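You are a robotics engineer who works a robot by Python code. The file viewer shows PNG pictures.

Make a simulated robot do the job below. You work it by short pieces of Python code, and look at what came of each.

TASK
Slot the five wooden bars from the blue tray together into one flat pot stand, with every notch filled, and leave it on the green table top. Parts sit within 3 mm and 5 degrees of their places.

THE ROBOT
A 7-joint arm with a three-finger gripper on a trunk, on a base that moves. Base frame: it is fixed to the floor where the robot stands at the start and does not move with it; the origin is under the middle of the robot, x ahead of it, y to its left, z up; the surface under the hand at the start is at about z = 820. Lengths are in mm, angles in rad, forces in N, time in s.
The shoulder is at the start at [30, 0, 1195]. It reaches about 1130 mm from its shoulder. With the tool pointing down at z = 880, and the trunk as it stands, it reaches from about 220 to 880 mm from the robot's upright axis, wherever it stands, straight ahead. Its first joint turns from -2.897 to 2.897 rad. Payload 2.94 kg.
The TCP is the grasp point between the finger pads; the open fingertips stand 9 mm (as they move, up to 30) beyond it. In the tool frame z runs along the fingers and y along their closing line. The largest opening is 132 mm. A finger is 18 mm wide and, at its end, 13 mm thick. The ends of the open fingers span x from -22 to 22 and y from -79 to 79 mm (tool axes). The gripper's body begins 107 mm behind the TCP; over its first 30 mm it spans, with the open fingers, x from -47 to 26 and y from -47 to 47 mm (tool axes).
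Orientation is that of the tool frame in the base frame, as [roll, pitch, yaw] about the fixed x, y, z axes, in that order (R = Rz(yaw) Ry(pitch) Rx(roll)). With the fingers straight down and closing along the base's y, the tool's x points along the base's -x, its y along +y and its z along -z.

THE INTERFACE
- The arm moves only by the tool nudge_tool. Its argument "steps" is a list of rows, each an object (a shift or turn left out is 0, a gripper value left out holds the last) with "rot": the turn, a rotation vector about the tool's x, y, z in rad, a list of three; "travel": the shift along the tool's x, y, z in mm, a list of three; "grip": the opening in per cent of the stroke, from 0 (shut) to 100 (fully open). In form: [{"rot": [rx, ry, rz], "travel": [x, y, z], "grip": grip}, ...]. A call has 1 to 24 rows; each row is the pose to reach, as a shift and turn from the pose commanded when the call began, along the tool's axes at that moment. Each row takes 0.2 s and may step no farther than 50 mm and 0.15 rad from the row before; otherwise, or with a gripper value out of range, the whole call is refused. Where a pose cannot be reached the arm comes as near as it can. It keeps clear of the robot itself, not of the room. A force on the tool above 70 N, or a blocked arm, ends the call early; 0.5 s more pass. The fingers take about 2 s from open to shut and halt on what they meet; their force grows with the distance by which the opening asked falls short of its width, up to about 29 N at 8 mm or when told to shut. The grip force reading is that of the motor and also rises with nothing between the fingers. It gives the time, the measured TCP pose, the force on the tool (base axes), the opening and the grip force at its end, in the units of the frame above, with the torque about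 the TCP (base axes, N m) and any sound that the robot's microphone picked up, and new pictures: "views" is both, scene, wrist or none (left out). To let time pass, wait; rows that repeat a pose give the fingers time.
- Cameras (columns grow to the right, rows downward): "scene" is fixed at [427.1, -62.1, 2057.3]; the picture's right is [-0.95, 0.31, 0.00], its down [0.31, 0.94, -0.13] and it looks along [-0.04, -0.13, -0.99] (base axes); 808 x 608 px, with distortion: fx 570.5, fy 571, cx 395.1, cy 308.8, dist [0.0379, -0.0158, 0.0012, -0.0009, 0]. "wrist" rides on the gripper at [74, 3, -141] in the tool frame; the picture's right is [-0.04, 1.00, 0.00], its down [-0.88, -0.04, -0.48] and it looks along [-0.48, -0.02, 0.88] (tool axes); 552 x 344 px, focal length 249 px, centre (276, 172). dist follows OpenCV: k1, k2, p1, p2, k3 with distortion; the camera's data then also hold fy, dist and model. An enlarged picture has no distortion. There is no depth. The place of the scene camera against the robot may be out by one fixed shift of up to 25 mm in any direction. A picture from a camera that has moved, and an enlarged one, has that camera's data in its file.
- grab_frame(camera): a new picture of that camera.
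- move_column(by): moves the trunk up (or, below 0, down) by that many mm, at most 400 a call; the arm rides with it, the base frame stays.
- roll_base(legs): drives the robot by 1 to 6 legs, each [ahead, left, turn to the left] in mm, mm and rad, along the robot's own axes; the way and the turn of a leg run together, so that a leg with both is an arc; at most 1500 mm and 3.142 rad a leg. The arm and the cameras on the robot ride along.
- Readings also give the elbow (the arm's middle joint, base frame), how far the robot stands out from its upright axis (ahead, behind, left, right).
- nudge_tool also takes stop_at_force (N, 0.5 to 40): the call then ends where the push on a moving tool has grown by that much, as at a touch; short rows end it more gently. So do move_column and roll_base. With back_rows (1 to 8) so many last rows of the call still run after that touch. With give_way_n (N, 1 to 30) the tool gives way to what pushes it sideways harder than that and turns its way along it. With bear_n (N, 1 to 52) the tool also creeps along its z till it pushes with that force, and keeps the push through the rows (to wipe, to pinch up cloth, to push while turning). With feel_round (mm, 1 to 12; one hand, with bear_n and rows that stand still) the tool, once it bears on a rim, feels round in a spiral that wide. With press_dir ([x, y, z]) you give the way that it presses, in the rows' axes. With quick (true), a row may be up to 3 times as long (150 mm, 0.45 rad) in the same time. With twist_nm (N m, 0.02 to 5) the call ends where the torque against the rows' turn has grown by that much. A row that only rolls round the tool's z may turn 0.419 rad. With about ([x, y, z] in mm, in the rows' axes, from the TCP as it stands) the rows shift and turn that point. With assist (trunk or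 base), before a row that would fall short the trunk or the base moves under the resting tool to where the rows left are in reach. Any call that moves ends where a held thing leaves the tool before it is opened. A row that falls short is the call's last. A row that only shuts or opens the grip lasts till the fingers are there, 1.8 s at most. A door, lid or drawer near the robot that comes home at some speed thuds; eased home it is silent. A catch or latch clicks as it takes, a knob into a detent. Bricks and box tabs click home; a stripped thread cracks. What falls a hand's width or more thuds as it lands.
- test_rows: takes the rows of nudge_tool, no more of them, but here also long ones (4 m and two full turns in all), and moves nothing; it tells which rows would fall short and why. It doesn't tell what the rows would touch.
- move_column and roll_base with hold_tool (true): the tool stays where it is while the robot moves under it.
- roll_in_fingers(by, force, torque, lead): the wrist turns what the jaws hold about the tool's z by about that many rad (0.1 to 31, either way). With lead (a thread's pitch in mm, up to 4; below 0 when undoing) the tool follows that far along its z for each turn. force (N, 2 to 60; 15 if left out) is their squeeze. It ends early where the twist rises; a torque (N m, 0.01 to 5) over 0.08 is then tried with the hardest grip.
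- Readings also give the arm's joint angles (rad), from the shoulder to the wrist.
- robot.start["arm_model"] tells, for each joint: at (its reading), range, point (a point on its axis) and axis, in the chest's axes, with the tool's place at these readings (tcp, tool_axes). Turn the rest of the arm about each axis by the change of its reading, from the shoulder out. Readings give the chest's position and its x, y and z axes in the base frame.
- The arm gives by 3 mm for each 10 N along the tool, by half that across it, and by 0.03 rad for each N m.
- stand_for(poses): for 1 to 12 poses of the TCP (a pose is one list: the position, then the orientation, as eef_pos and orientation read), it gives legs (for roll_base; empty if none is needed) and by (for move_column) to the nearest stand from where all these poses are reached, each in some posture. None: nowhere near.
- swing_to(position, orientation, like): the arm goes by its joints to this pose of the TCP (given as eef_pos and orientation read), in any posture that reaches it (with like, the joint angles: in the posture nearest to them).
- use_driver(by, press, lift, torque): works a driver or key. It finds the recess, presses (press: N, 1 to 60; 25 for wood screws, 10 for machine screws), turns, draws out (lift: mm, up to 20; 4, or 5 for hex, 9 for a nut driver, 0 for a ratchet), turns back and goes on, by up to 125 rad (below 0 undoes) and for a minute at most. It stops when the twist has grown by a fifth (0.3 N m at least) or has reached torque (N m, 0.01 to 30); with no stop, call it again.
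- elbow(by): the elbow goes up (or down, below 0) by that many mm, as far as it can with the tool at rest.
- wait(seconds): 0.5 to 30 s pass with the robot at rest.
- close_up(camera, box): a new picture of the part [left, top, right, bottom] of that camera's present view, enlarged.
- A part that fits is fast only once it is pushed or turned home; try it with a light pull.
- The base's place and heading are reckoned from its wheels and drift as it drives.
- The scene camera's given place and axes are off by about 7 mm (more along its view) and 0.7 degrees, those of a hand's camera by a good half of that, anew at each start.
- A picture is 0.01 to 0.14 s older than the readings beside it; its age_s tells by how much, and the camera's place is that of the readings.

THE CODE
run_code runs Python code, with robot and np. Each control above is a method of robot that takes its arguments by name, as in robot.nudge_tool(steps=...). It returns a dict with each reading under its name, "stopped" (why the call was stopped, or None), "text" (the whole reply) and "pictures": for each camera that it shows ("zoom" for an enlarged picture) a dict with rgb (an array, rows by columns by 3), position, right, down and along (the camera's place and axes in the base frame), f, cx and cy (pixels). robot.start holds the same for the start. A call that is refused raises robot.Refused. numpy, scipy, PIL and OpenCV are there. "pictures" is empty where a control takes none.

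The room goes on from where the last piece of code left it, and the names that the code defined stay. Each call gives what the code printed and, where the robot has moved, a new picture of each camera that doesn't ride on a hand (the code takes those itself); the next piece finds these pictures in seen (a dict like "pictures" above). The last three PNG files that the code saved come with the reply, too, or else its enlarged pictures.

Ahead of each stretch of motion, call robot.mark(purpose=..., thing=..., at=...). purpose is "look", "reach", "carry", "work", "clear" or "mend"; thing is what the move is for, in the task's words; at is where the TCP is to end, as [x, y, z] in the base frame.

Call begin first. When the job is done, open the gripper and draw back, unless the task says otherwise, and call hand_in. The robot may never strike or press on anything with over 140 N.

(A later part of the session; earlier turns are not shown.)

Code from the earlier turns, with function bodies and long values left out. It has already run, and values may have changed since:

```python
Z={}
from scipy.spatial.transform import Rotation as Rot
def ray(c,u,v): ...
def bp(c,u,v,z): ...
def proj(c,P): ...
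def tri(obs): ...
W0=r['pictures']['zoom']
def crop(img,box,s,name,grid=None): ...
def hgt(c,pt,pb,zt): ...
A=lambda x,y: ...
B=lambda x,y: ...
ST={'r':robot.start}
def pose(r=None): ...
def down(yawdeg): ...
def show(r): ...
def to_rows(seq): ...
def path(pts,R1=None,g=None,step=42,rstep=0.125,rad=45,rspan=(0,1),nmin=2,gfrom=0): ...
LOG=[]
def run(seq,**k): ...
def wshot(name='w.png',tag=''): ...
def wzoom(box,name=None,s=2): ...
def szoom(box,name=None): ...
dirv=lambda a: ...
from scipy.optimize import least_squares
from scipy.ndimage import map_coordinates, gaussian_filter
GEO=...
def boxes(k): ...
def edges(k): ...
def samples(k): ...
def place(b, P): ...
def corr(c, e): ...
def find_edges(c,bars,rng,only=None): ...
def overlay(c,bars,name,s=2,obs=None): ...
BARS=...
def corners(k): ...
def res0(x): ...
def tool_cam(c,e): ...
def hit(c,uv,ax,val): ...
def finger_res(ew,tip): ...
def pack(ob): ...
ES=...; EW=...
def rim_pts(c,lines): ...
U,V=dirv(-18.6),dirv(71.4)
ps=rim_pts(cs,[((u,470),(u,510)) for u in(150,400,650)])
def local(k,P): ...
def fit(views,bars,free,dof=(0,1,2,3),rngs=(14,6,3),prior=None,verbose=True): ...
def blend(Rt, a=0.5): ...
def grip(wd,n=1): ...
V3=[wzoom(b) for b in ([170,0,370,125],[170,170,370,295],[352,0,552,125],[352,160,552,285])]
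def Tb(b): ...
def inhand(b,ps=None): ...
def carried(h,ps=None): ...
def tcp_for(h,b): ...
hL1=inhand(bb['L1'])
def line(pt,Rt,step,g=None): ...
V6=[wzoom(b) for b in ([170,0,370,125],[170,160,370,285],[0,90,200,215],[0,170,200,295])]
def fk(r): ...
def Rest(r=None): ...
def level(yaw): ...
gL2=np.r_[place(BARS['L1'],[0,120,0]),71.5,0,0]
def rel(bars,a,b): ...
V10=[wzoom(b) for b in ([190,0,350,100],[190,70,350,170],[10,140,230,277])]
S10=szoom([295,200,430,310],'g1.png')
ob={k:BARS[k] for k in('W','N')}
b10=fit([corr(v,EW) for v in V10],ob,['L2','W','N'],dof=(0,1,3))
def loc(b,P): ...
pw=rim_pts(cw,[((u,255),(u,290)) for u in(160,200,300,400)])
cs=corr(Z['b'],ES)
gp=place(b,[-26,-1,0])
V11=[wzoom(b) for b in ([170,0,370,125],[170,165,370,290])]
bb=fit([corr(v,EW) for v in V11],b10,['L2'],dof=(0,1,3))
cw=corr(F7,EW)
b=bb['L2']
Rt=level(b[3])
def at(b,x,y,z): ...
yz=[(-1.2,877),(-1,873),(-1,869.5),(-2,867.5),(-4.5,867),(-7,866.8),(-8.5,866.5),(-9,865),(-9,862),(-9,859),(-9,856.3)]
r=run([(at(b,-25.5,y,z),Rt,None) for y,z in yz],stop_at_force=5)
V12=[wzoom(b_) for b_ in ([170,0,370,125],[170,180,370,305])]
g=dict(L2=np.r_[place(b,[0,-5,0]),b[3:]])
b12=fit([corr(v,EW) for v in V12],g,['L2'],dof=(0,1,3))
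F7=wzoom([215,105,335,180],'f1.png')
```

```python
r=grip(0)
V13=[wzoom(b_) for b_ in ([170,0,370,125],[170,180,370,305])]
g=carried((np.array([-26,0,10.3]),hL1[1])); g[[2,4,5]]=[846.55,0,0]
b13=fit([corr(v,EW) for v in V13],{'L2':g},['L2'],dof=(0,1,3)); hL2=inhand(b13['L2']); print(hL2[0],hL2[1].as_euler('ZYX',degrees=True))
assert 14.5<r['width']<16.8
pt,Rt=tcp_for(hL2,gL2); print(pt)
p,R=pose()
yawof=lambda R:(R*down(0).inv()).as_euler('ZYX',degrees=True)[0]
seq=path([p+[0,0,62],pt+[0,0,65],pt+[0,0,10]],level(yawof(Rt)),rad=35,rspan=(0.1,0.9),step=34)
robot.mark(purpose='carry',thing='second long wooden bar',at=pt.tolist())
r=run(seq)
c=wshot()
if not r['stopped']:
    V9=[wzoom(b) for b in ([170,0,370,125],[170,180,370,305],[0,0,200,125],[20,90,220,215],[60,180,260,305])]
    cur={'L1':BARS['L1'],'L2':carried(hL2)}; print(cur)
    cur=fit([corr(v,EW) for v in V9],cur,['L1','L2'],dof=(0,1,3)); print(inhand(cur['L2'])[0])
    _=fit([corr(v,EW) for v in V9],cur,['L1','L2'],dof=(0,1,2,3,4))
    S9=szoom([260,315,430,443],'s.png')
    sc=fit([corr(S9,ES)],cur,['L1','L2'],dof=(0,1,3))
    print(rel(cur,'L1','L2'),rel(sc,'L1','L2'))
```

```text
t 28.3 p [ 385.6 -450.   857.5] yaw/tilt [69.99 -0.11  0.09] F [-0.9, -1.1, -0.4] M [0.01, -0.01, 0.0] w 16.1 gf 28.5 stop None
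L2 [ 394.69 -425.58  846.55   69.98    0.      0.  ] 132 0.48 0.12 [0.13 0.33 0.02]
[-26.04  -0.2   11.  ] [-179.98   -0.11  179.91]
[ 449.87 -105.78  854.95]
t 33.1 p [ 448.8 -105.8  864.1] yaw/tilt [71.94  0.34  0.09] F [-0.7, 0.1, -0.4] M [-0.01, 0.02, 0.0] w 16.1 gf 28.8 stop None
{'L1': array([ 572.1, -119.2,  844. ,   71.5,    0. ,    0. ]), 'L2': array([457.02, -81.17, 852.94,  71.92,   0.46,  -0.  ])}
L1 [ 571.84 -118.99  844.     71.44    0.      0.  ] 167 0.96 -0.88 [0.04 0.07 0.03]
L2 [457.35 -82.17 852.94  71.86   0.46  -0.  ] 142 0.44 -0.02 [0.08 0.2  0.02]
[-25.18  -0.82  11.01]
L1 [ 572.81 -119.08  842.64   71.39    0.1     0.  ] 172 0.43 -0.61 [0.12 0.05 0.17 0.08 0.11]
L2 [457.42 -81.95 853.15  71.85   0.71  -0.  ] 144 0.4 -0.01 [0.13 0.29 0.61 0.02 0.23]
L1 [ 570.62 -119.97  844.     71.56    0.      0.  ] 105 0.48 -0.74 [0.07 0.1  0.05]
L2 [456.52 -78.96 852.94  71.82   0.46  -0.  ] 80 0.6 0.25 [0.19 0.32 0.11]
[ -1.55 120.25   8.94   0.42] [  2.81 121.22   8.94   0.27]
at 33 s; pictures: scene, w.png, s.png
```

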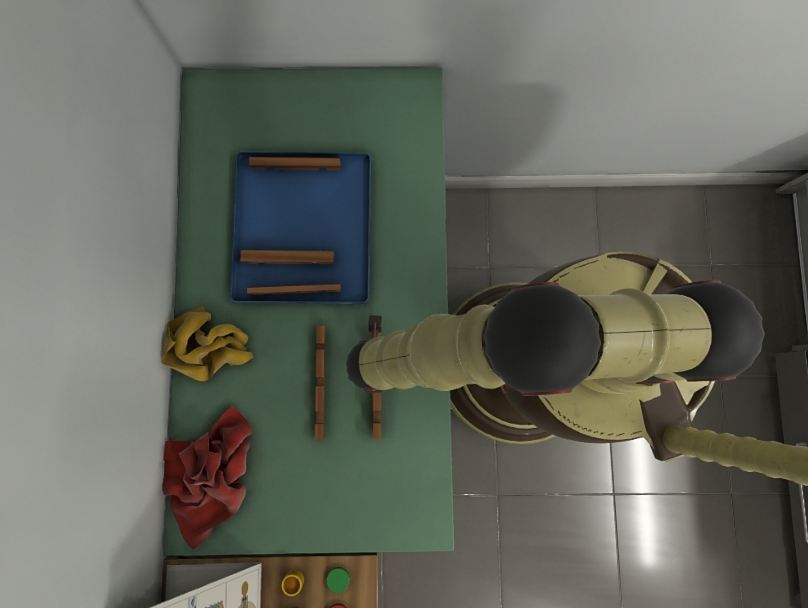

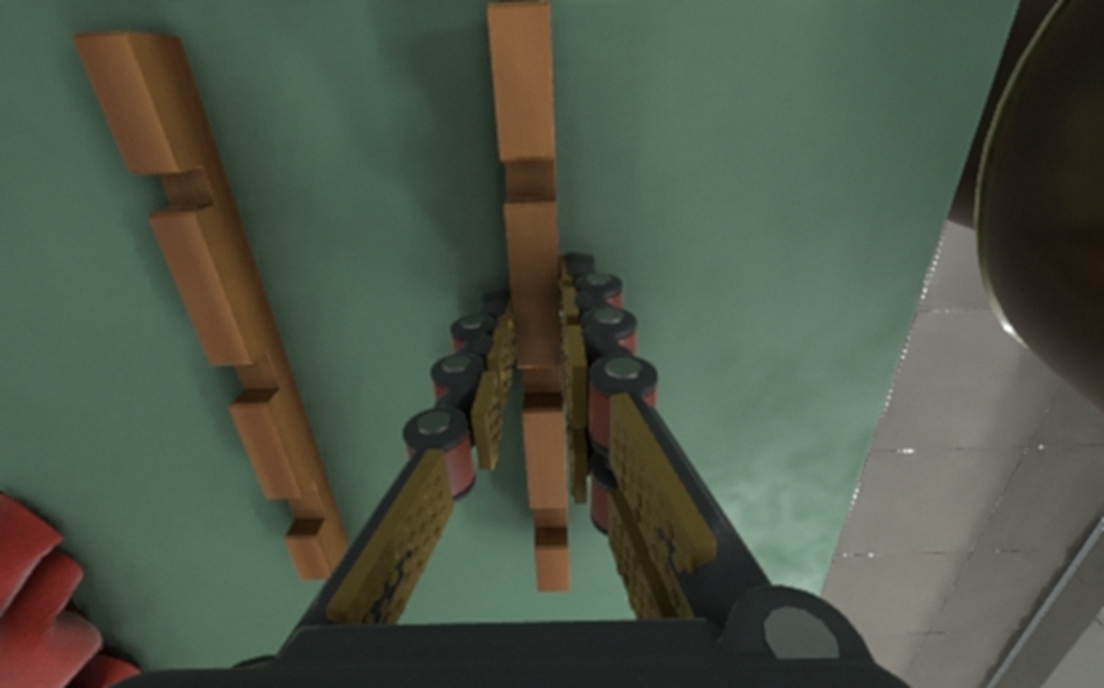

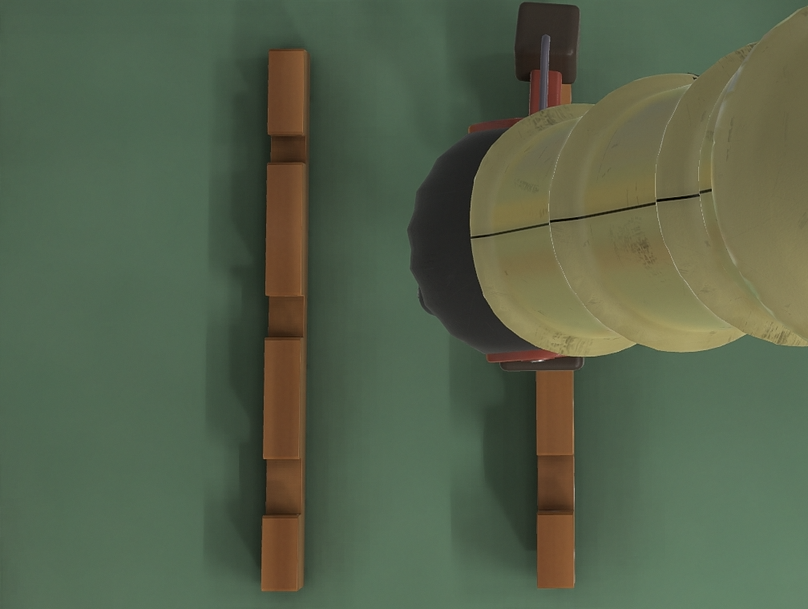

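```python
def top_samples(k):
    L,Wd,N,up=GEO[k]; xs=[-L/2]+([c+s*(n/2+1.5) for c,n in N for s in(-1,1)] if up>0 else [])+[L/2]; out=[]
    for i in range(0,len(xs),2):
        for x in np.arange(xs[i]+3,xs[i+1]-2.9,3):
            out+=[((x,s*Wd/2,0),(1,0,0),(0,s,0)) for s in(-1,1)]
    for s in(-1,1): out+=[((s*L/2,y,-0.7 if up>0 else 0),(0,1,0),(s,0,0)) for y in np.linspace(-Wd/2+2,Wd/2-2,10)]
    return np.array(out,float)
def top_edges(c,k,b,rng):
    img=gaussian_filter(c['rgb'].astype(float),(0.8,0.8,0)); h,wd=img.shape[:2]; T=top_samples(k); out=[]
    q=proj(c,place(b,T[:,0])); d=proj(c,place(b,T[:,0]+T[:,1]))-q; o=proj(c,place(b,T[:,0]+T[:,2]))-q; ts=np.arange(-rng-3,rng+3.01,.25)
    for Pi,qi,di,oi in zip(T[:,0],q,d,o):
        if not(4<qi[0]<wd-5 and 4<qi[1]<h-5): continue
        n=np.array([-di[1],di[0]])/np.linalg.norm(di); n*=np.sign(n@oi)
        xy=qi+ts[:,None]*n; col=np.stack([map_coordinates(img[...,j],[xy[:,1],xy[:,0]],order=1,mode='nearest') for j in range(3)],1)
        R_,G_,B_=col.T+1; wood=(R_>1.3*G_)&(R_<2.0*G_)&(G_>1.15*B_)
        g=np.r_[np.zeros(4),R_[:-8]-R_[8:],np.zeros(4)]; g=gaussian_filter(g,1.5); i=12+np.argmax(g[12:-12])
        if g[i]<5 or not wood[i-12] or i in(12,len(ts)-13): continue
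        t=ts[i]+.25*.5*(g[i-1]-g[i+1])/(g[i-1]-2*g[i]+g[i+1]); out.append((k,Pi,qi+t*n,n))
    return out
def fit_top(views,bars,free,dof=(0,1,3),rngs=(8,3),verbose=True):
    bars={k:np.r_[b,0,0][:6].astype(float) for k,b in bars.items()}; dof=list(dof)
    for k in free:
        for rng in rngs:
            OB=[pack(top_edges(c,k,bars[k],rng)) for c in views]; b0=bars[k].copy()
            def res(x):
                b=b0.copy(); b[dof]=x[:-1]; out=[(x[:-1]-b0[dof])/10,[x[-1]/0.3]]
                for c,ob in zip(views,OB):
                    if k in ob: P,q,n=ob[k]; out.append(((proj(c,place(b,P))-q)*n).sum(1)+x[-1])
                return np.concatenate(out)
            so=least_squares(res,np.r_[b0[dof],0],loss='soft_l1',f_scale=0.4); bars[k][dof]=so.x[:-1]
        if verbose: print('top',k,bars[k],len(so.fun),round(np.std(so.fun),2),round(so.x[-1],2),np.sqrt(np.diag(np.linalg.inv(so.jac.T@so.jac)))[:-1])
    return bars
cs=corr(S9,ES); g={'L1':sc['L1'],'L2':cur['L2']+(sc['L1']-cur['L1'])}
st=fit_top([cs],g,['L1','L2']); print(rel(st,'L1','L2'))
wt=fit_top([corr(v,EW) for v in V9],cur,['L1','L2']); print(rel(wt,'L1','L2'))
wt=fit_top([corr(v,EW) for v in V9],cur,['L1','L2'],dof=(0,1,2,3)); print(rel(wt,'L1','L2'))
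overlay(cs,st,'o.png',obs=top_edges(cs,'L1',st['L1'],3)+top_edges(cs,'L2',st['L2'],3))
# scale check of the scene camera on bar lengths
for n,ks in(('a',['M']),('b',['W','N'])): fit_top([corr(Z[n],ES)],BARS,ks,dof=(0,1,2,3))
_=fit_top([cs],st,['L1'],dof=(0,1,2,3))
```

```text
top L1 [ 570.35 -119.88  844.     71.51    0.      0.  ] 88 0.93 -0.04 [0.21 0.52 0.05]
top L2 [454.95 -83.69 852.94  71.98   0.46  -0.  ] 57 0.39 0.58 [0.12 0.17 0.09]
[ -2.27 120.92   8.94   0.47]
top L1 [ 571.61 -118.6   844.     71.46    0.      0.  ] 132 0.52 0.06 [0.04 0.06 0.03]
top L2 [457.29 -82.12 852.94  71.86   0.46  -0.  ] 94 0.77 0.48 [0.1  0.29 0.03]
[ -1.75 119.98   8.94   0.4 ]
top L1 [ 572.49 -118.94  842.79   71.46    0.      0.  ] 139 0.34 0.29 [0.17 0.08 0.22 0.03]
top L2 [456.96 -82.87 854.33  71.87   0.46  -0.  ] 91 0.47 0.1 [0.85 2.24 1.79 0.03]
[ -2.52 121.01  11.54   0.4 ]
top M [ 474.12 -595.16  852.14  -19.07    0.      0.  ] 150 0.28 -0.23 [0.26 1.1  2.42 0.04]
top W [ 552.52 -395.1   861.23  -19.11    0.      0.  ] 149 0.25 -0.48 [0.29 0.53 1.83 0.04]
top N [ 560.6  -324.34  855.59  -16.34    0.      0.  ] 151 0.32 -0.19 [0.38 0.5  2.17 0.03]
top L1 [ 571.36 -120.    835.46   71.54    0.      0.  ] 88 0.34 0.37 [0.19 0.11 1.69 0.05]
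at 33 s; pictures: o.png
```

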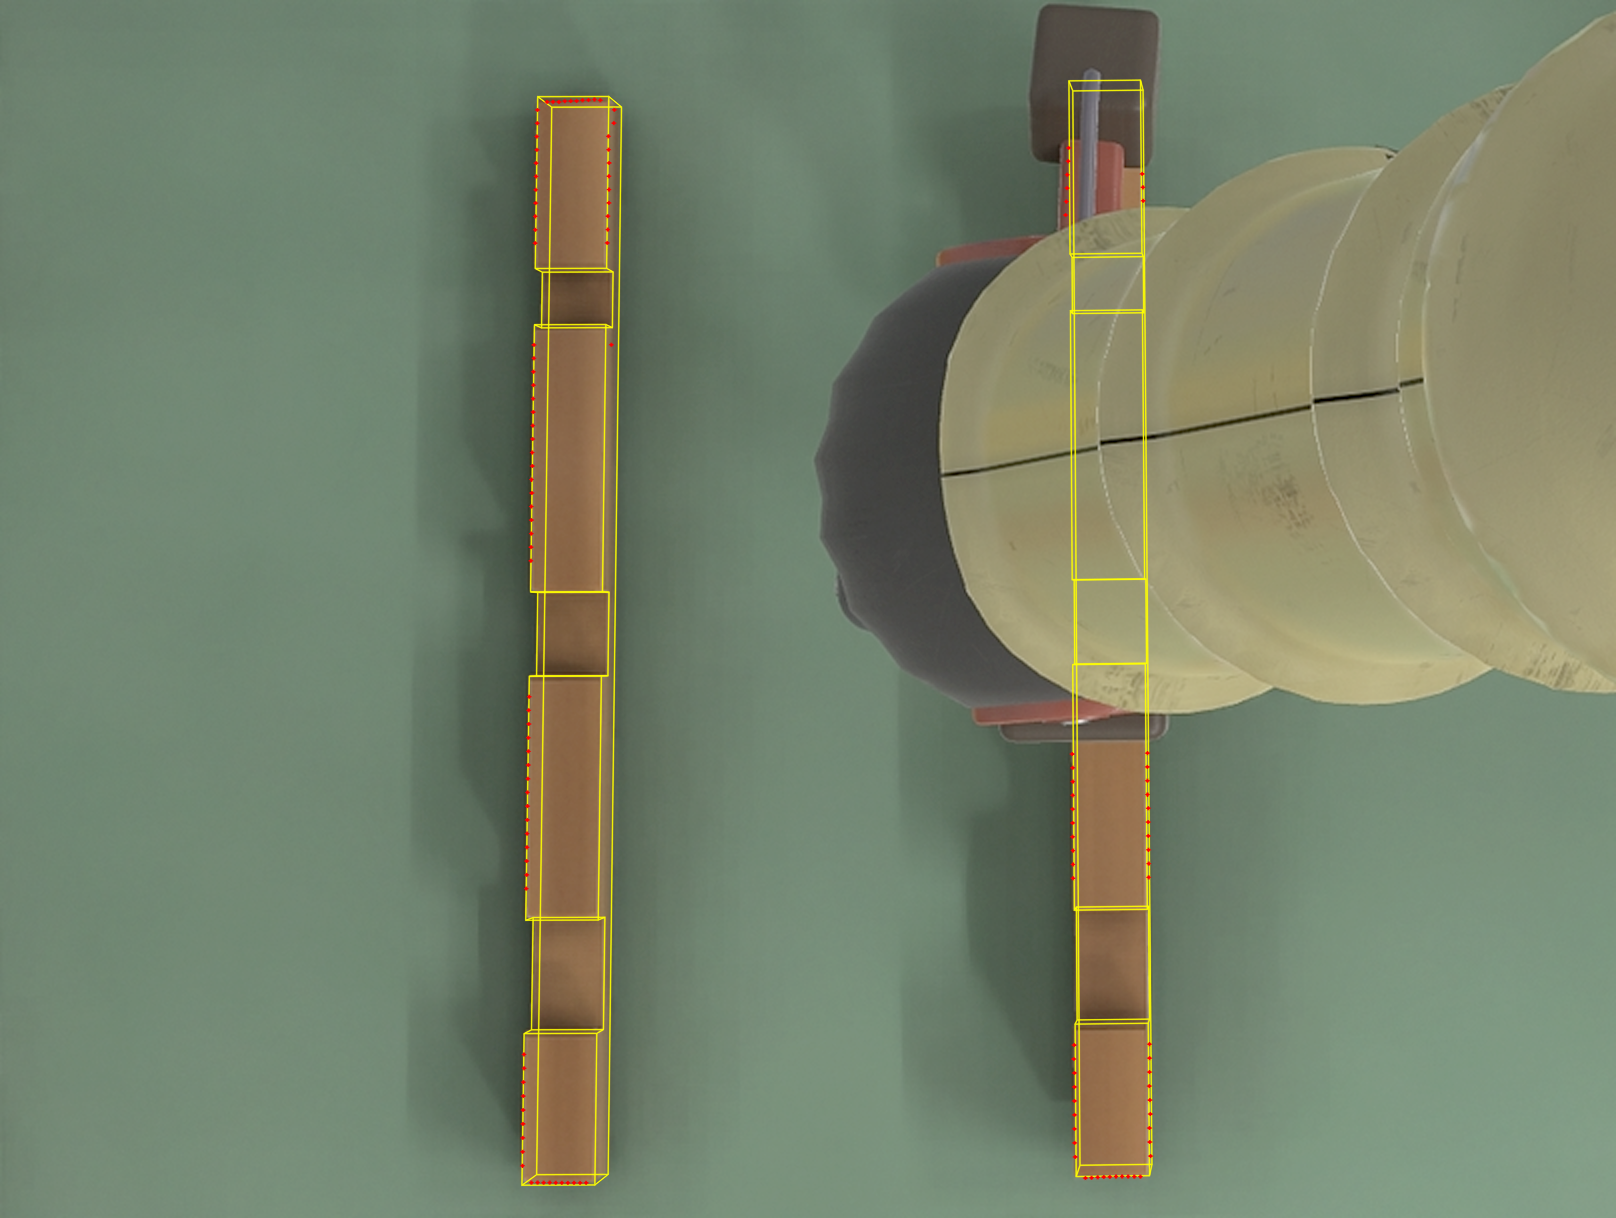

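```python
def correct(dx,dy,dyaw,z,frame_yaw,center):
    # shift (in a frame of that yaw) and turn about the held bar's centre
    p,R=pose(); d=dx*dirv(frame_yaw)+dy*dirv(frame_yaw+90); cen=np.array(center[:3])
    q=cen+Rot.from_euler('z',dyaw,degrees=True).apply(p-cen)+d; q[2]=z
    return q,level(yawof(R)+dyaw)
hL2=inhand(cur['L2'])
print((Rest()*down(0).inv()).as_euler('ZYX',degrees=True))
q,Rt=correct(1.8,-0.7,-0.43,856.8,71.5,cur['L2'])
r=run(line(q,Rt,2.5)); print(q)
def meas2():
    global cur,V9,S9
    V9=[wzoom(b) for b in ([170,0,370,125],[170,180,370,305],[0,0,200,125],[20,90,220,215],[60,180,260,305])]; vv=[corr(v,EW) for v in V9]
    cur={'L1':BARS['L1'],'L2':carried(hL2)}
    cur=fit(vv,cur,['L1','L2'],dof=(0,1,3),rngs=(6,3)); print(inhand(cur['L2'])[0]); print('sil',rel(cur,'L1','L2'))
    wt=fit_top(vv,cur,['L2']); wt=fit_top(vv,wt,['L1'],dof=(0,1,2,3)); print('top',rel(wt,'L1','L2'))
    S9=szoom([260,315,430,443],'s.png'); g={'L1':st['L1'],'L2':cur['L2']+(st['L1']-cur['L1'])}
    s2=fit_top([corr(S9,ES)],g,['L1','L2']); print('scene',rel(s2,'L1','L2')+[0.6,0,0,0])
meas2()
```

```text
[72.01  0.35 -0.05]
t 34.3 p [ 448.8 -103.8  857.4] yaw/tilt [71.37 -0.06  0.15] F [-0.1, -0.3, -0.2] M [-0.04, 0.02, 0.01] w 16.1 gf 29.2 stop None
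[ 449.86 -104.25  856.8 ]
L1 [ 571.92 -118.29  844.     71.39    0.      0.  ] 167 0.86 -0.86 [0.04 0.06 0.03]
L2 [458.55 -79.82 846.42  71.34   0.06   0.06] 137 0.43 0.03 [0.08 0.19 0.02]
[-25.83  -1.61  11.  ]
sil [  0.28 119.72   2.42  -0.05]
top L2 [458.87 -78.72 846.42  71.36   0.06   0.06] 98 0.39 0.32 [0.04 0.05 0.03]
top L1 [ 572.21 -118.16  843.32   71.41    0.      0.  ] 129 0.21 0.28 [0.19 0.08 0.24 0.03]
top [  1.25 120.     3.1   -0.05]
top L1 [ 570.35 -119.89  844.     71.51    0.      0.  ] 88 0.87 -0.04 [0.21 0.52 0.05]
top L2 [456.52 -82.19 846.42  71.52   0.06   0.06] 62 0.39 0.48 [0.12 0.16 0.08]
scene [  0.25 119.91   2.42   0.01]
at 34 s; pictures: scene, s.png
```

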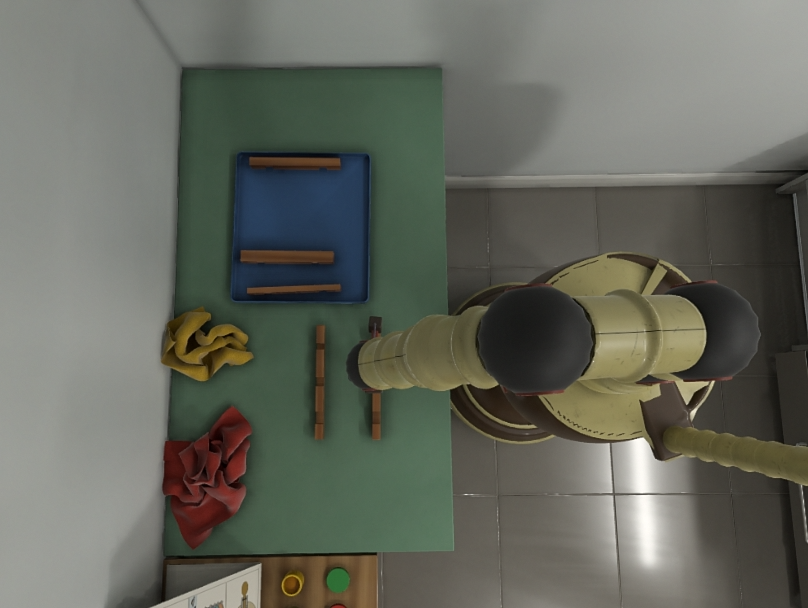

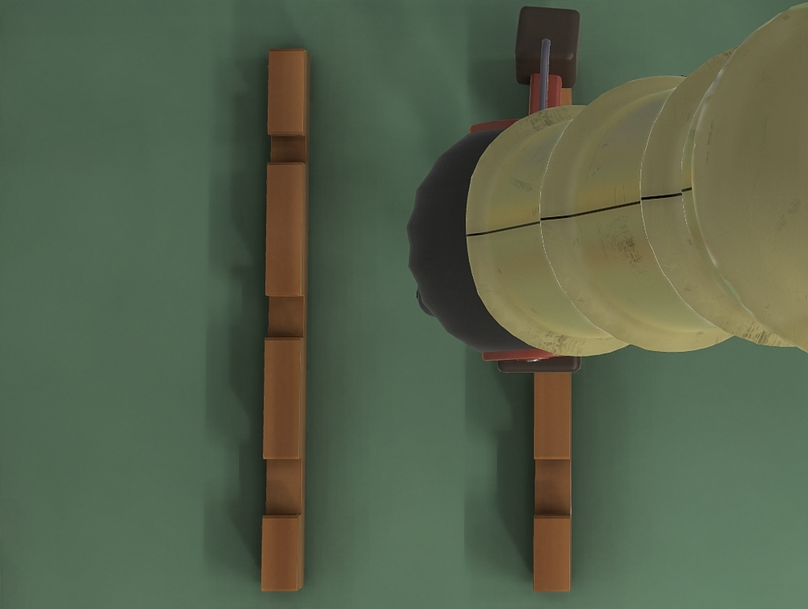

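```python
p,R=pose()
q=p+[0,0,-5]-0.25*dirv(71.5)
r=run(line(q,R,1.25),stop_at_force=2.5)
meas2()
```

```text
t 36.0 p [ 448.6 -103.9  852.6] yaw/tilt [71.37 -0.06  0.15] F [0.0, -0.3, 1.5] M [-0.18, 0.05, -0.05] w 16.1 gf 29.3 stop stopped in row 5: the force on the tool changed by as much as was asked; the commanded pose now lies on the row's line, as far along as the tool got
L1 [ 572.29 -118.79  844.     71.37    0.      0.  ] 166 0.53 -0.75 [0.03 0.04 0.03]
L2 [458.27 -78.49 841.62  71.35   0.06   0.06] 141 0.61 0.4 [0.13 0.35 0.02]
[-27.16  -1.07  11.01]
sil [  1.76 120.93  -2.38  -0.02]
top L2 [458.01 -79.01 841.62  71.36   0.06   0.06] 92 0.55 0.65 [0.04 0.05 0.03]
top L1 [ 573.01 -117.77  843.27   71.37    0.      0.  ] 120 0.23 0.43 [0.23 0.13 0.25 0.03]
top [ -0.   121.36  -1.66  -0.01]
top L1 [ 570.34 -119.9   844.     71.51    0.      0.  ] 87 0.85 -0.04 [0.21 0.5  0.05]
top L2 [455.62 -81.89 841.62  71.5    0.06   0.06] 58 0.4 0.56 [0.14 0.16 0.1 ]
scene [  0.25 120.85  -2.38  -0.01]
at 36 s; pictures: scene, s.png
```

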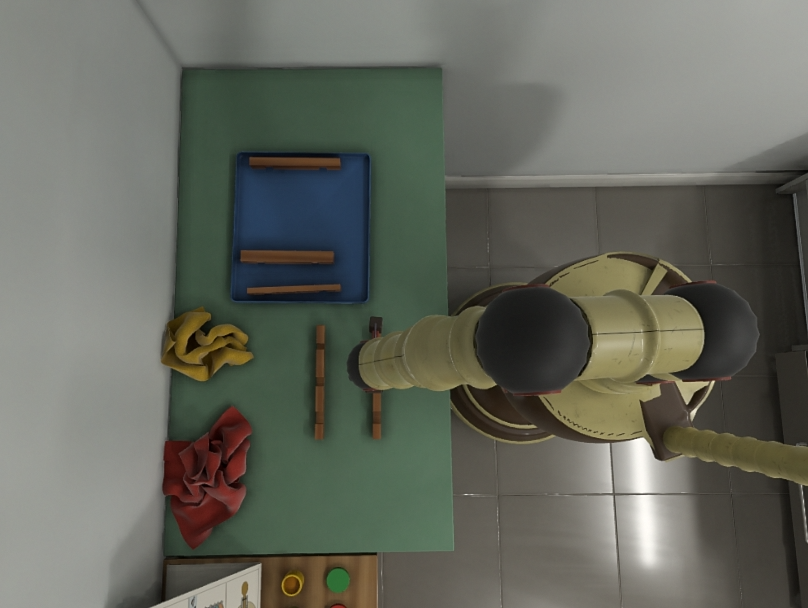

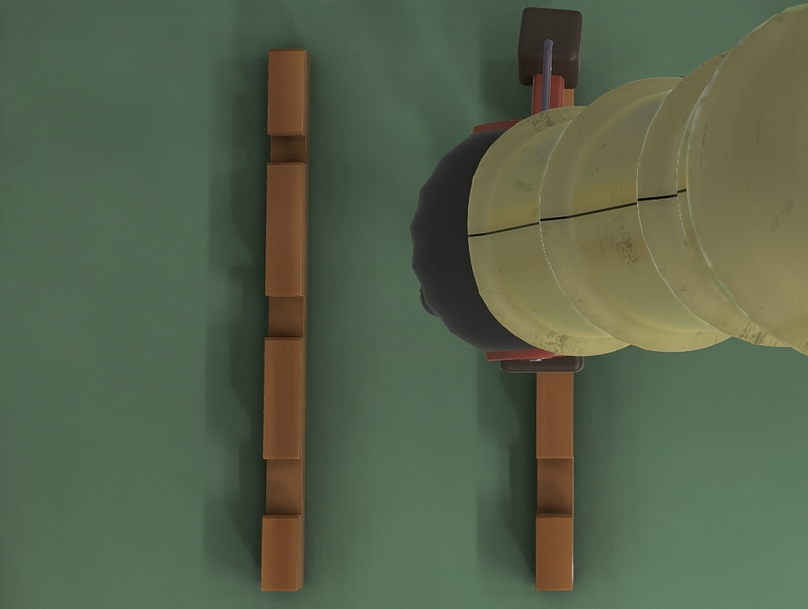

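```python
p,R=pose()
q=p+[0,0,0.4]+1.0*dirv(-18.5)
r=run(line(q,R,0.6))
meas2()
```

```text
t 36.5 p [ 448.4 -104.8  853.8] yaw/tilt [71.48 -0.06  0.15] F [-0.9, -0.6, -0.5] M [0.0, 0.0, 0.02] w 16.1 gf 28.8 stop None
L1 [ 571.36 -119.19  844.     71.34    0.      0.  ] 163 0.99 -0.94 [0.04 0.06 0.03]
L2 [457.03 -80.92 842.82  71.34   0.06   0.06] 138 0.5 0.05 [0.07 0.18 0.02]
[-25.37  -0.62  11.01]
sil [ -0.33 120.57  -1.18  -0.  ]
top L2 [457.32 -79.86 842.82  71.35   0.06   0.06] 99 0.42 0.34 [0.04 0.05 0.03]
top L1 [ 571.77 -119.07  843.18   71.36    0.      0.  ] 129 0.24 0.3 [0.2  0.09 0.24 0.03]
top [  0.58 120.98  -0.36  -0.01]
top L1 [ 570.35 -119.92  844.     71.51    0.      0.  ] 87 0.85 -0.06 [0.19 0.43 0.05]
top L2 [455.24 -82.46 842.82  71.51   0.06   0.06] 59 0.43 0.58 [0.14 0.15 0.1 ]
scene [ -0.39 121.04  -1.18   0.01]
at 37 s; pictures: scene, s.png
```

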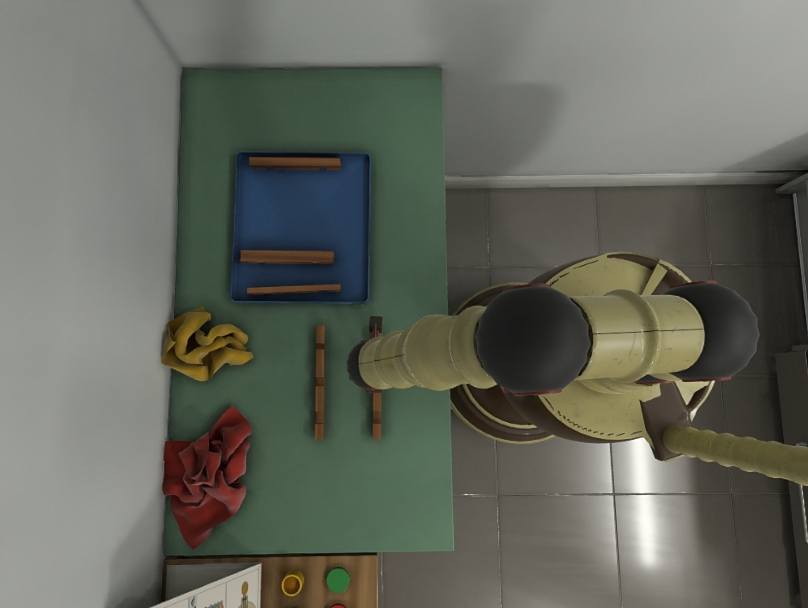

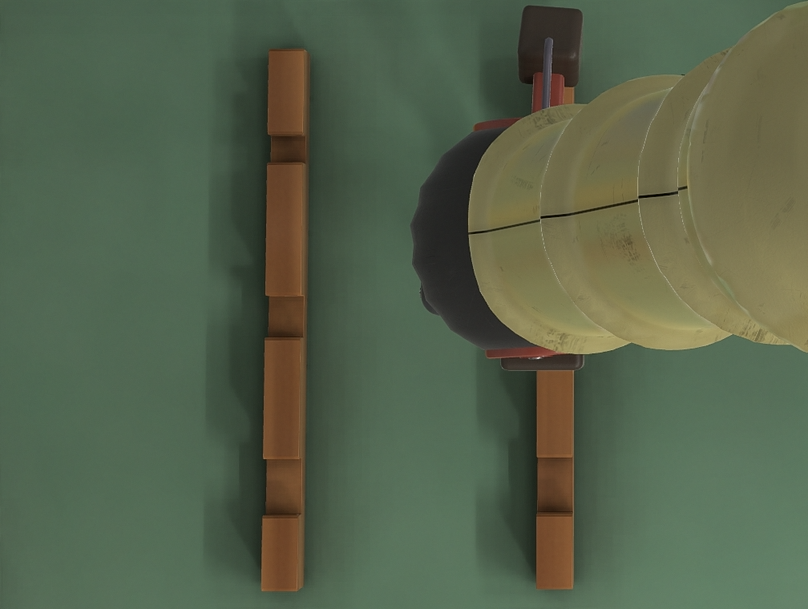

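```python
p,R=pose()
q=p+[0,0,-0.4]+1.1*dirv(-18.5)+0.2*dirv(71.5)
r=run(line(q,R,0.7))
meas2()
crop(V10[2]['rgb'],(380,30,552,140),6,'cb.png')
crop(V3[2]['rgb'],(330,200,552,344),5,'cc.png')
```

```text
t 37.3 p [ 450.8 -105.7  854. ] yaw/tilt [71.37 -0.06  0.15] F [0.1, 0.8, -0.7] M [-0.02, -0.02, 0.03] w 16.1 gf 29.1 stop None
L1 [ 572.51 -117.66  844.     71.43    0.      0.  ] 163 0.46 -0.6 [0.04 0.04 0.03]
L2 [459.74 -79.19 843.02  71.37   0.06   0.06] 137 0.53 0.24 [0.08 0.21 0.02]
[-27.97  -0.03  11.01]
sil [  0.55 119.15  -0.98  -0.06]
top L2 [459.42 -79.88 843.02  71.39   0.06   0.06] 84 0.47 0.46 [0.05 0.11 0.03]
top L1 [ 571.85 -117.4   844.61   71.42    0.      0.  ] 127 0.23 0.27 [0.22 0.1  0.28 0.03]
top [ -0.26 118.52  -1.59  -0.03]
top L1 [ 570.33 -119.89  844.     71.51    0.      0.  ] 88 0.94 -0.01 [0.21 0.53 0.05]
top L2 [457.68 -82.82 843.02  71.58   0.06   0.06] 62 0.53 0.57 [0.15 0.16 0.1 ]
scene [  0.02 118.59  -0.98   0.08]
at 37 s; pictures: scene, s.png, cb.png, cc.png
```

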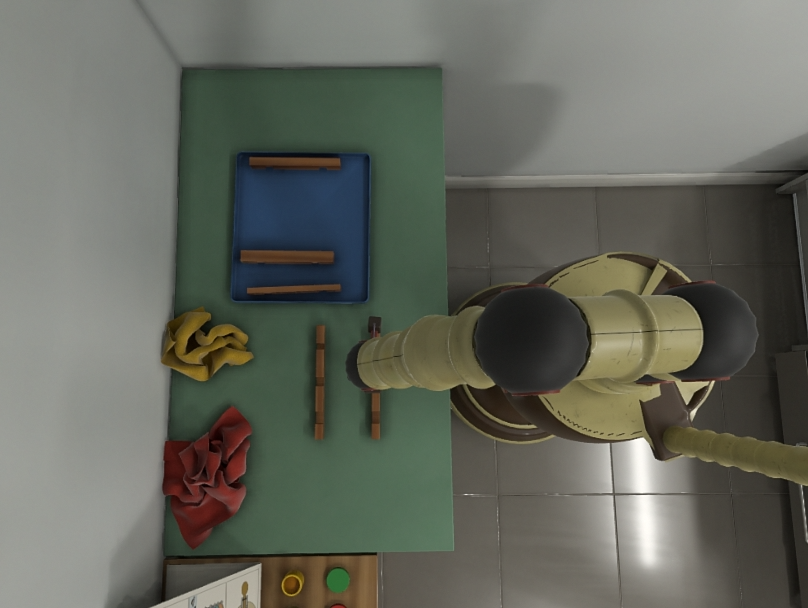

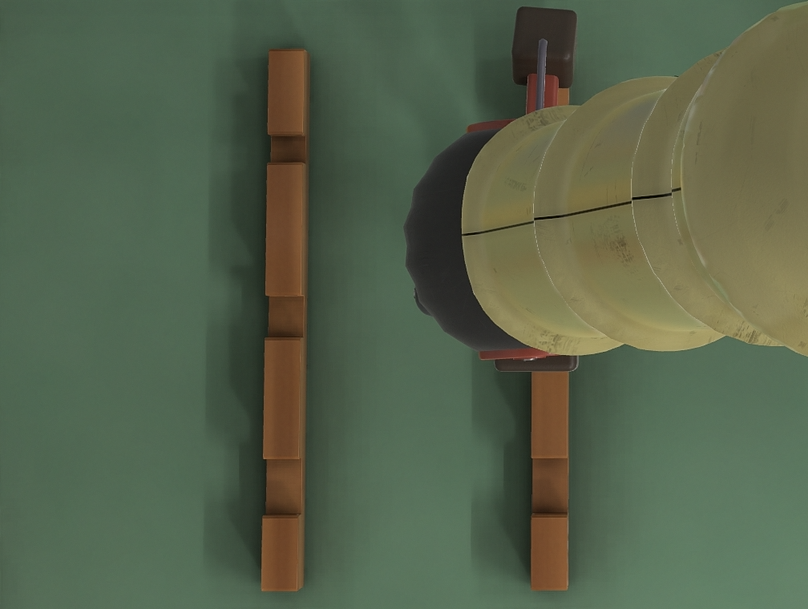

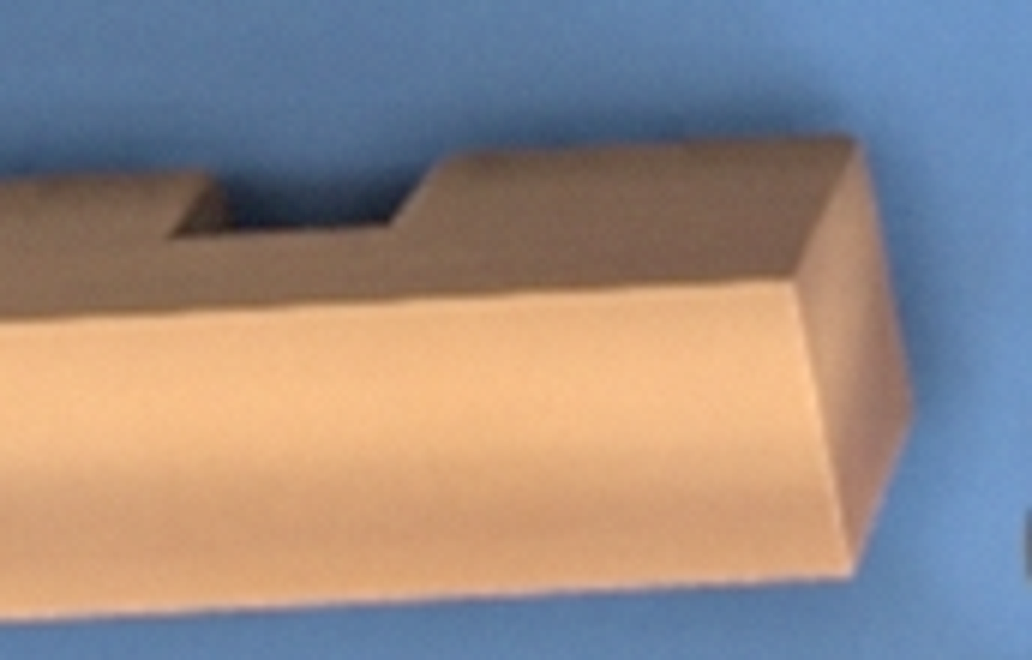

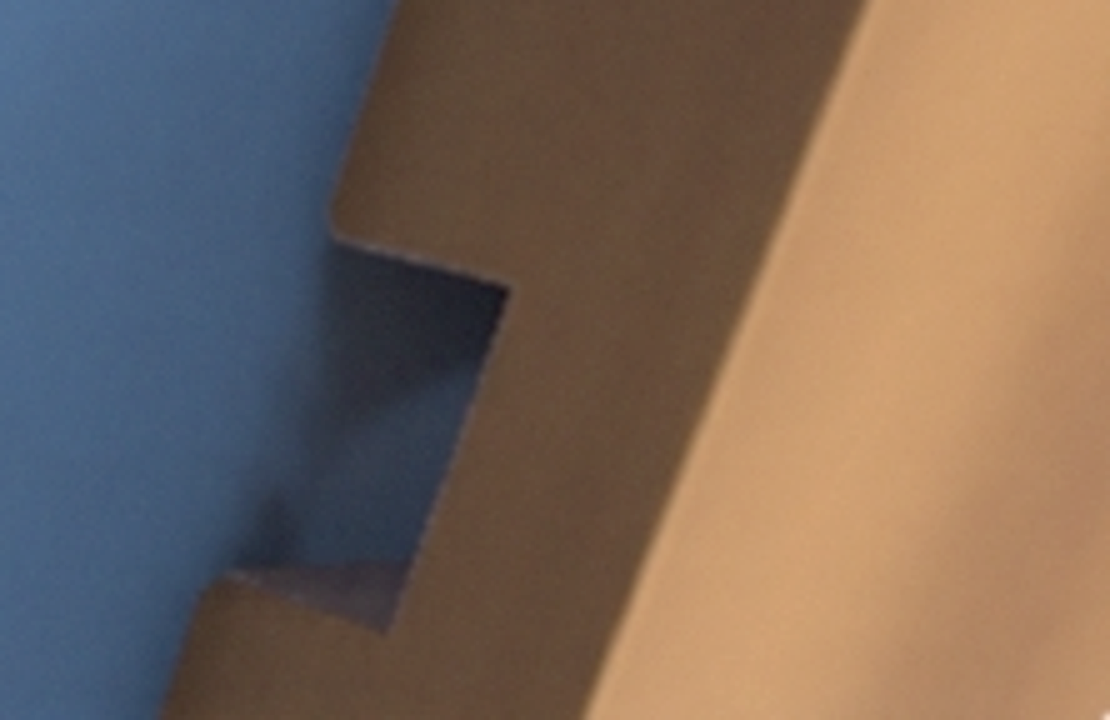

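```python
p,R=pose()
q=p+[0,0,-0.4]-1.0*dirv(-18.5)
r=run(line(q,R,2))
meas2()
```

```text
t 37.5 p [ 450.7 -105.5  854. ] yaw/tilt [71.37 -0.06  0.15] F [0.3, -0.1, -0.8] M [0.01, 0.0, 0.0] w 16.1 gf 28.8 stop None
L1 [ 572.54 -117.58  844.     71.42    0.      0.  ] 163 0.47 -0.59 [0.04 0.04 0.03]
L2 [459.68 -78.92 843.02  71.38   0.06   0.06] 137 0.53 0.24 [0.09 0.22 0.02]
[-28.04  -0.04  11.01]
sil [  0.68 119.29  -0.98  -0.04]
top L2 [459.35 -79.64 843.02  71.4    0.06   0.06] 85 0.53 0.5 [0.05 0.11 0.03]
top L1 [ 571.87 -117.34  844.61   71.41    0.      0.  ] 126 0.21 0.28 [0.2  0.09 0.25 0.03]
top [ -0.15 118.67  -1.59  -0.01]
top L1 [ 570.31 -119.91  844.     71.51    0.      0.  ] 89 0.96 0.02 [0.2  0.49 0.05]
top L2 [457.53 -82.75 843.02  71.6    0.06   0.06] 62 0.48 0.63 [0.14 0.16 0.1 ]
scene [  0.07 118.74  -0.98   0.1 ]
at 38 s; pictures: scene, s.png
```

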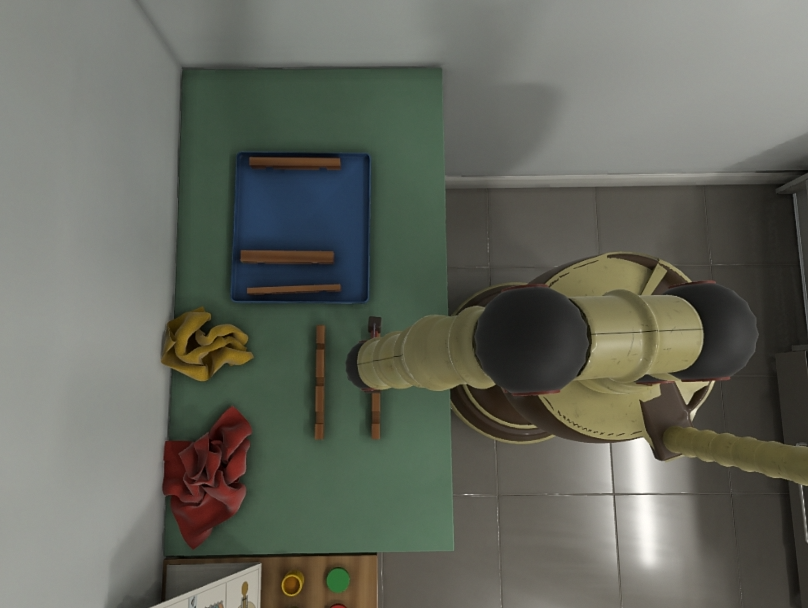

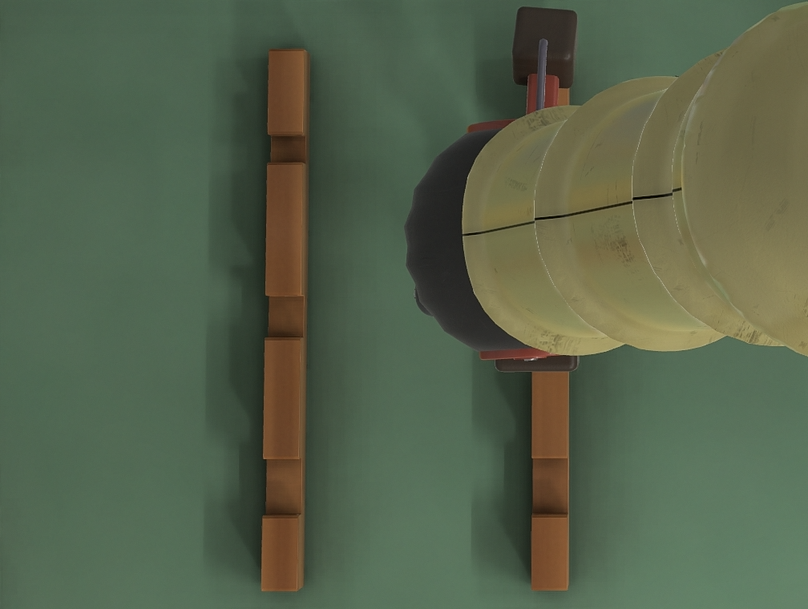

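```python
r=robot.wait(seconds=0.6); ST['r']=r; show(r)
meas2()
for r_ in LOG[-6:]: print(r_['joint angles'],r_['chest position'])
```

```text
t 38.1 p [ 450.7 -105.5  854. ] yaw/tilt [71.37 -0.06  0.15] F [-0.3, -0.2, -0.4] M [-0.03, -0.01, -0.03] w 16.1 gf 28.9 stop None
L1 [ 572.52 -117.6   844.     71.42    0.      0.  ] 164 0.46 -0.61 [0.04 0.04 0.03]
L2 [459.66 -78.93 843.02  71.38   0.06   0.06] 137 0.54 0.24 [0.09 0.23 0.02]
[-28.03  -0.03  11.01]
sil [  0.69 119.29  -0.98  -0.04]
top L2 [459.33 -79.65 843.02  71.4    0.06   0.06] 85 0.54 0.48 [0.05 0.11 0.03]
top L1 [ 571.86 -117.35  844.6    71.41    0.      0.  ] 126 0.2 0.28 [0.19 0.09 0.24 0.03]
top [ -0.15 118.67  -1.58  -0.01]
top L1 [ 570.36 -119.89  844.     71.51    0.      0.  ] 87 0.79 -0.07 [0.2  0.48 0.05]
top L2 [457.49 -82.73 843.02  71.58   0.06   0.06] 61 0.48 0.61 [0.15 0.16 0.11]
scene [  0.04 118.83  -0.98   0.07]
[0.248, 0.164, 0.805, 1.815, -0.01, 0.354, -1.496] [5.5, 0.1, 1193.9]
[0.25, 0.18, 0.812, 1.806, 0.014, 0.342, -1.51] [5.6, 0.1, 1193.9]
[0.25, 0.187, 0.815, 1.803, 0.012, 0.335, -1.508] [5.4, 0.1, 1193.9]
[0.251, 0.185, 0.815, 1.805, 0.014, 0.335, -1.511] [5.5, 0.1, 1193.9]
[0.25, 0.19, 0.813, 1.799, 0.014, 0.337, -1.51] [5.6, 0.1, 1193.9]
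[0.25, 0.188, 0.813, 1.799, 0.014, 0.337, -1.51] [5.5, 0.1, 1193.9]
at 38 s; pictures: scene, s.png
```

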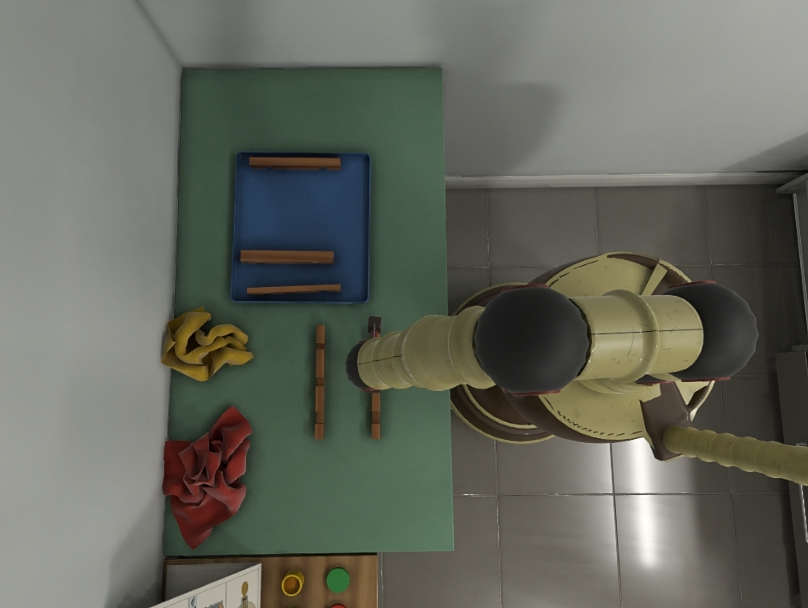

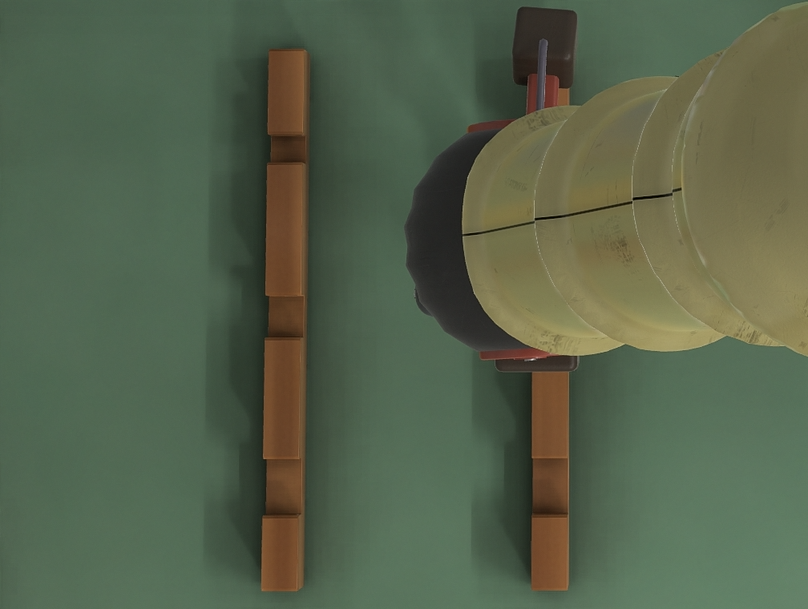

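```python
p,R=pose()
q=p+[0,0,-0.2]-0.6*dirv(-18.5)
r=run(line(q,R,0.4))
meas2()
```

```text
t 38.7 p [ 449.  -105.2  854.1] yaw/tilt [71.37 -0.06  0.15] F [0.2, 0.1, 0.3] M [0.17, -0.01, 0.01] w 16.1 gf 29.4 stop None
L1 [ 570.4  -119.18  844.     71.39    0.      0.  ] 156 1.04 -1.0 [0.04 0.07 0.03]
L2 [457.17 -81.41 843.12  71.35   0.06   0.06] 134 0.61 -0.14 [0.13 0.34 0.02]
[-25.14  -0.17  11.01]
sil [ -0.34 119.37  -0.88  -0.04]
top L2 [457.28 -80.88 843.12  71.37   0.06   0.06] 90 0.43 0.15 [0.09 0.24 0.03]
top L1 [ 571.03 -119.09  842.88   71.42    0.      0.  ] 127 0.21 0.31 [0.17 0.08 0.21 0.03]
top [ -0.02 120.     0.23  -0.05]
top L1 [ 570.35 -119.89  844.     71.51    0.      0.  ] 87 0.85 -0.04 [0.22 0.52 0.05]
top L2 [456.51 -82.01 843.12  71.59   0.06   0.06] 58 0.99 0.52 [0.17 0.16 0.12]
scene [  0.41 119.97  -0.88   0.08]
at 39 s; pictures: scene, s.png
```

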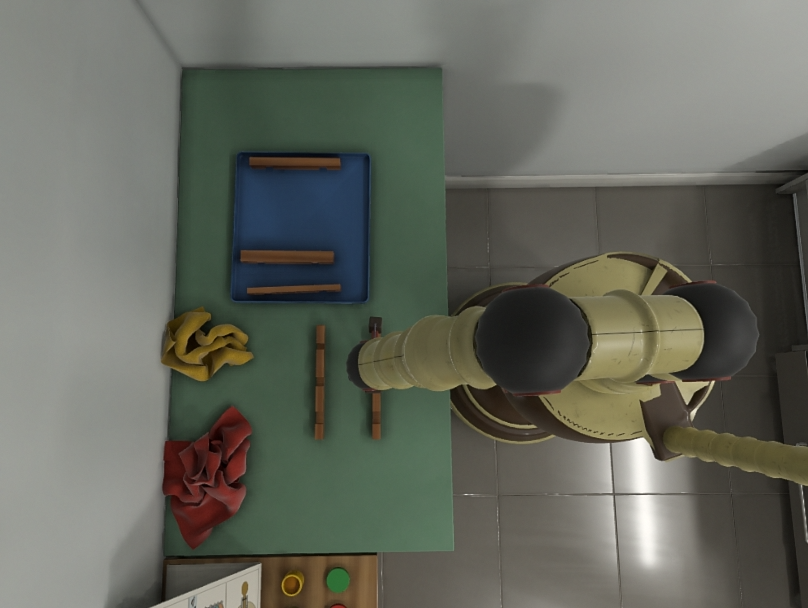

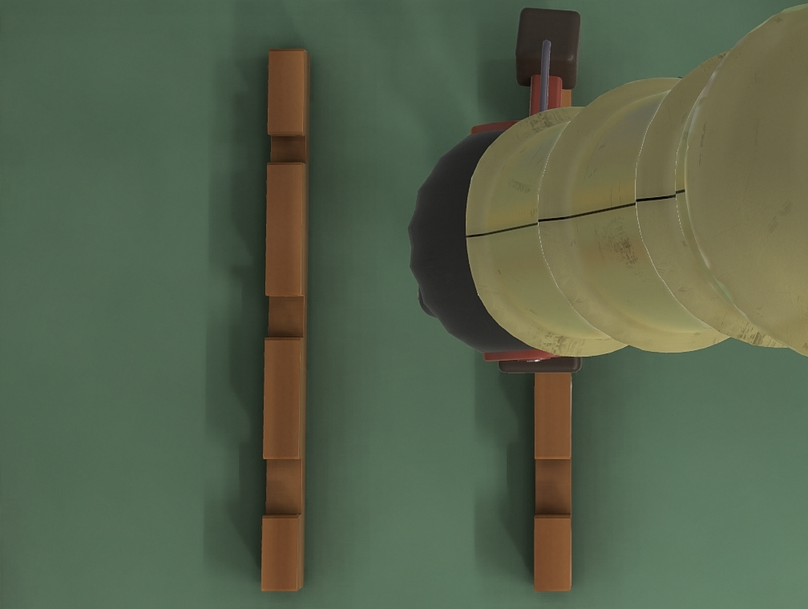

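```python
p,R=pose()
robot.mark(purpose='clear',thing='second long wooden bar',at=p.tolist())
r=grip(36)
b=np.array([556.5,-399.6,846.6,-19.1,0,0]); BARS['W']=b; gp=at(b,-8,0,856.5)
robot.mark(purpose='reach',thing='wide wooden cross bar',at=gp.tolist())
r=run(path([p+[0,0,80],gp+[0,0,80],gp+[0,0,26]],level(b[3]),rad=40,rspan=(0.08,0.95))); print(gp)
# the tool pose that belongs to a picture
c0=tool_cam(W0,np.zeros(6)); MP=c0['position']; MR=Rot.from_matrix(np.array([c0['right'],c0['down'],c0['along']]).T); print(MP)
def ppose(c):
    R=Rot.from_matrix(np.array([c['right'],c['down'],c['along']]).T)*MR.inv(); return c['position']-R.apply(MP),R
print('grip centre',inhand(b13['L2'],ppose(V13[0]))[0],inhand(cur['L2'],ppose(V9[0]))[0],inhand(cur['L2'],ppose(V9[0]))[1].as_euler('ZYX',degrees=True))
V14=[wzoom(b) for b in ([170,0,370,125],[170,150,370,275])]
bb=fit([corr(v,EW) for v in V14],BARS,['W'],dof=(0,1,3)); print(inhand(bb['W'],ppose(V14[0]))[0])
c=wshot(); S14=szoom([260,315,430,443],'s.png')
g={'L1':st['L1'],'L2':np.array([456.5,-82.2,844,71.55,0,0])}
st=fit_top([corr(S14,ES)],g,['L1','L2']); print(rel(st,'L1','L2'))
s2=fit([corr(S14,ES)],g,['L1','L2'],dof=(0,1,3),rngs=(3,3)); print(rel(s2,'L1','L2'))
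```

```text
t 39.7 p [ 448.7 -104.3  852.9] yaw/tilt [71.37  0.    0.21] F [0.6, 0.4, 1.2] M [-0.01, 0.02, 0.01] w 36.4 gf 0.2 stop None
t 44.8 p [ 549.1 -397.4  883.6] yaw/tilt [-18.83   0.     0.26] F [-0.1, -0.7, -0.6] M [0.02, 0.05, 0.0] w 36.4 gf 0.0 stop None
[ 548.94 -396.98  856.5 ]
[  74.44    2.22 -139.52]
grip centre [-24.08  -1.92  11.49] [-23.77  -1.9   11.08] [-179.96   -0.25  179.87]
W [ 555.38 -399.96  846.6   -19.08    0.      0.  ] 131 0.62 0.73 [0.08 0.04 0.03]
[-7.74 -2.2  37.35]
top L1 [ 569.45 -120.67  844.     71.54    0.      0.  ] 82 0.62 1.36 [0.13 0.15 0.05]
top L2 [456.39 -81.4  844.    71.47   0.     0.  ] 128 0.67 0.38 [0.19 0.54 0.04]
[  1.45 119.68   0.    -0.07]
L1 [ 570.62 -119.99  844.     71.57    0.      0.  ] 116 0.49 -0.76 [0.06 0.1  0.04]
L2 [456.48 -81.61 844.    71.43   0.     0.  ] 213 0.72 0.06 [0.06 0.15 0.04]
[  0.33 120.42   0.    -0.14]
at 45 s; pictures: scene, w.png, s.png
```

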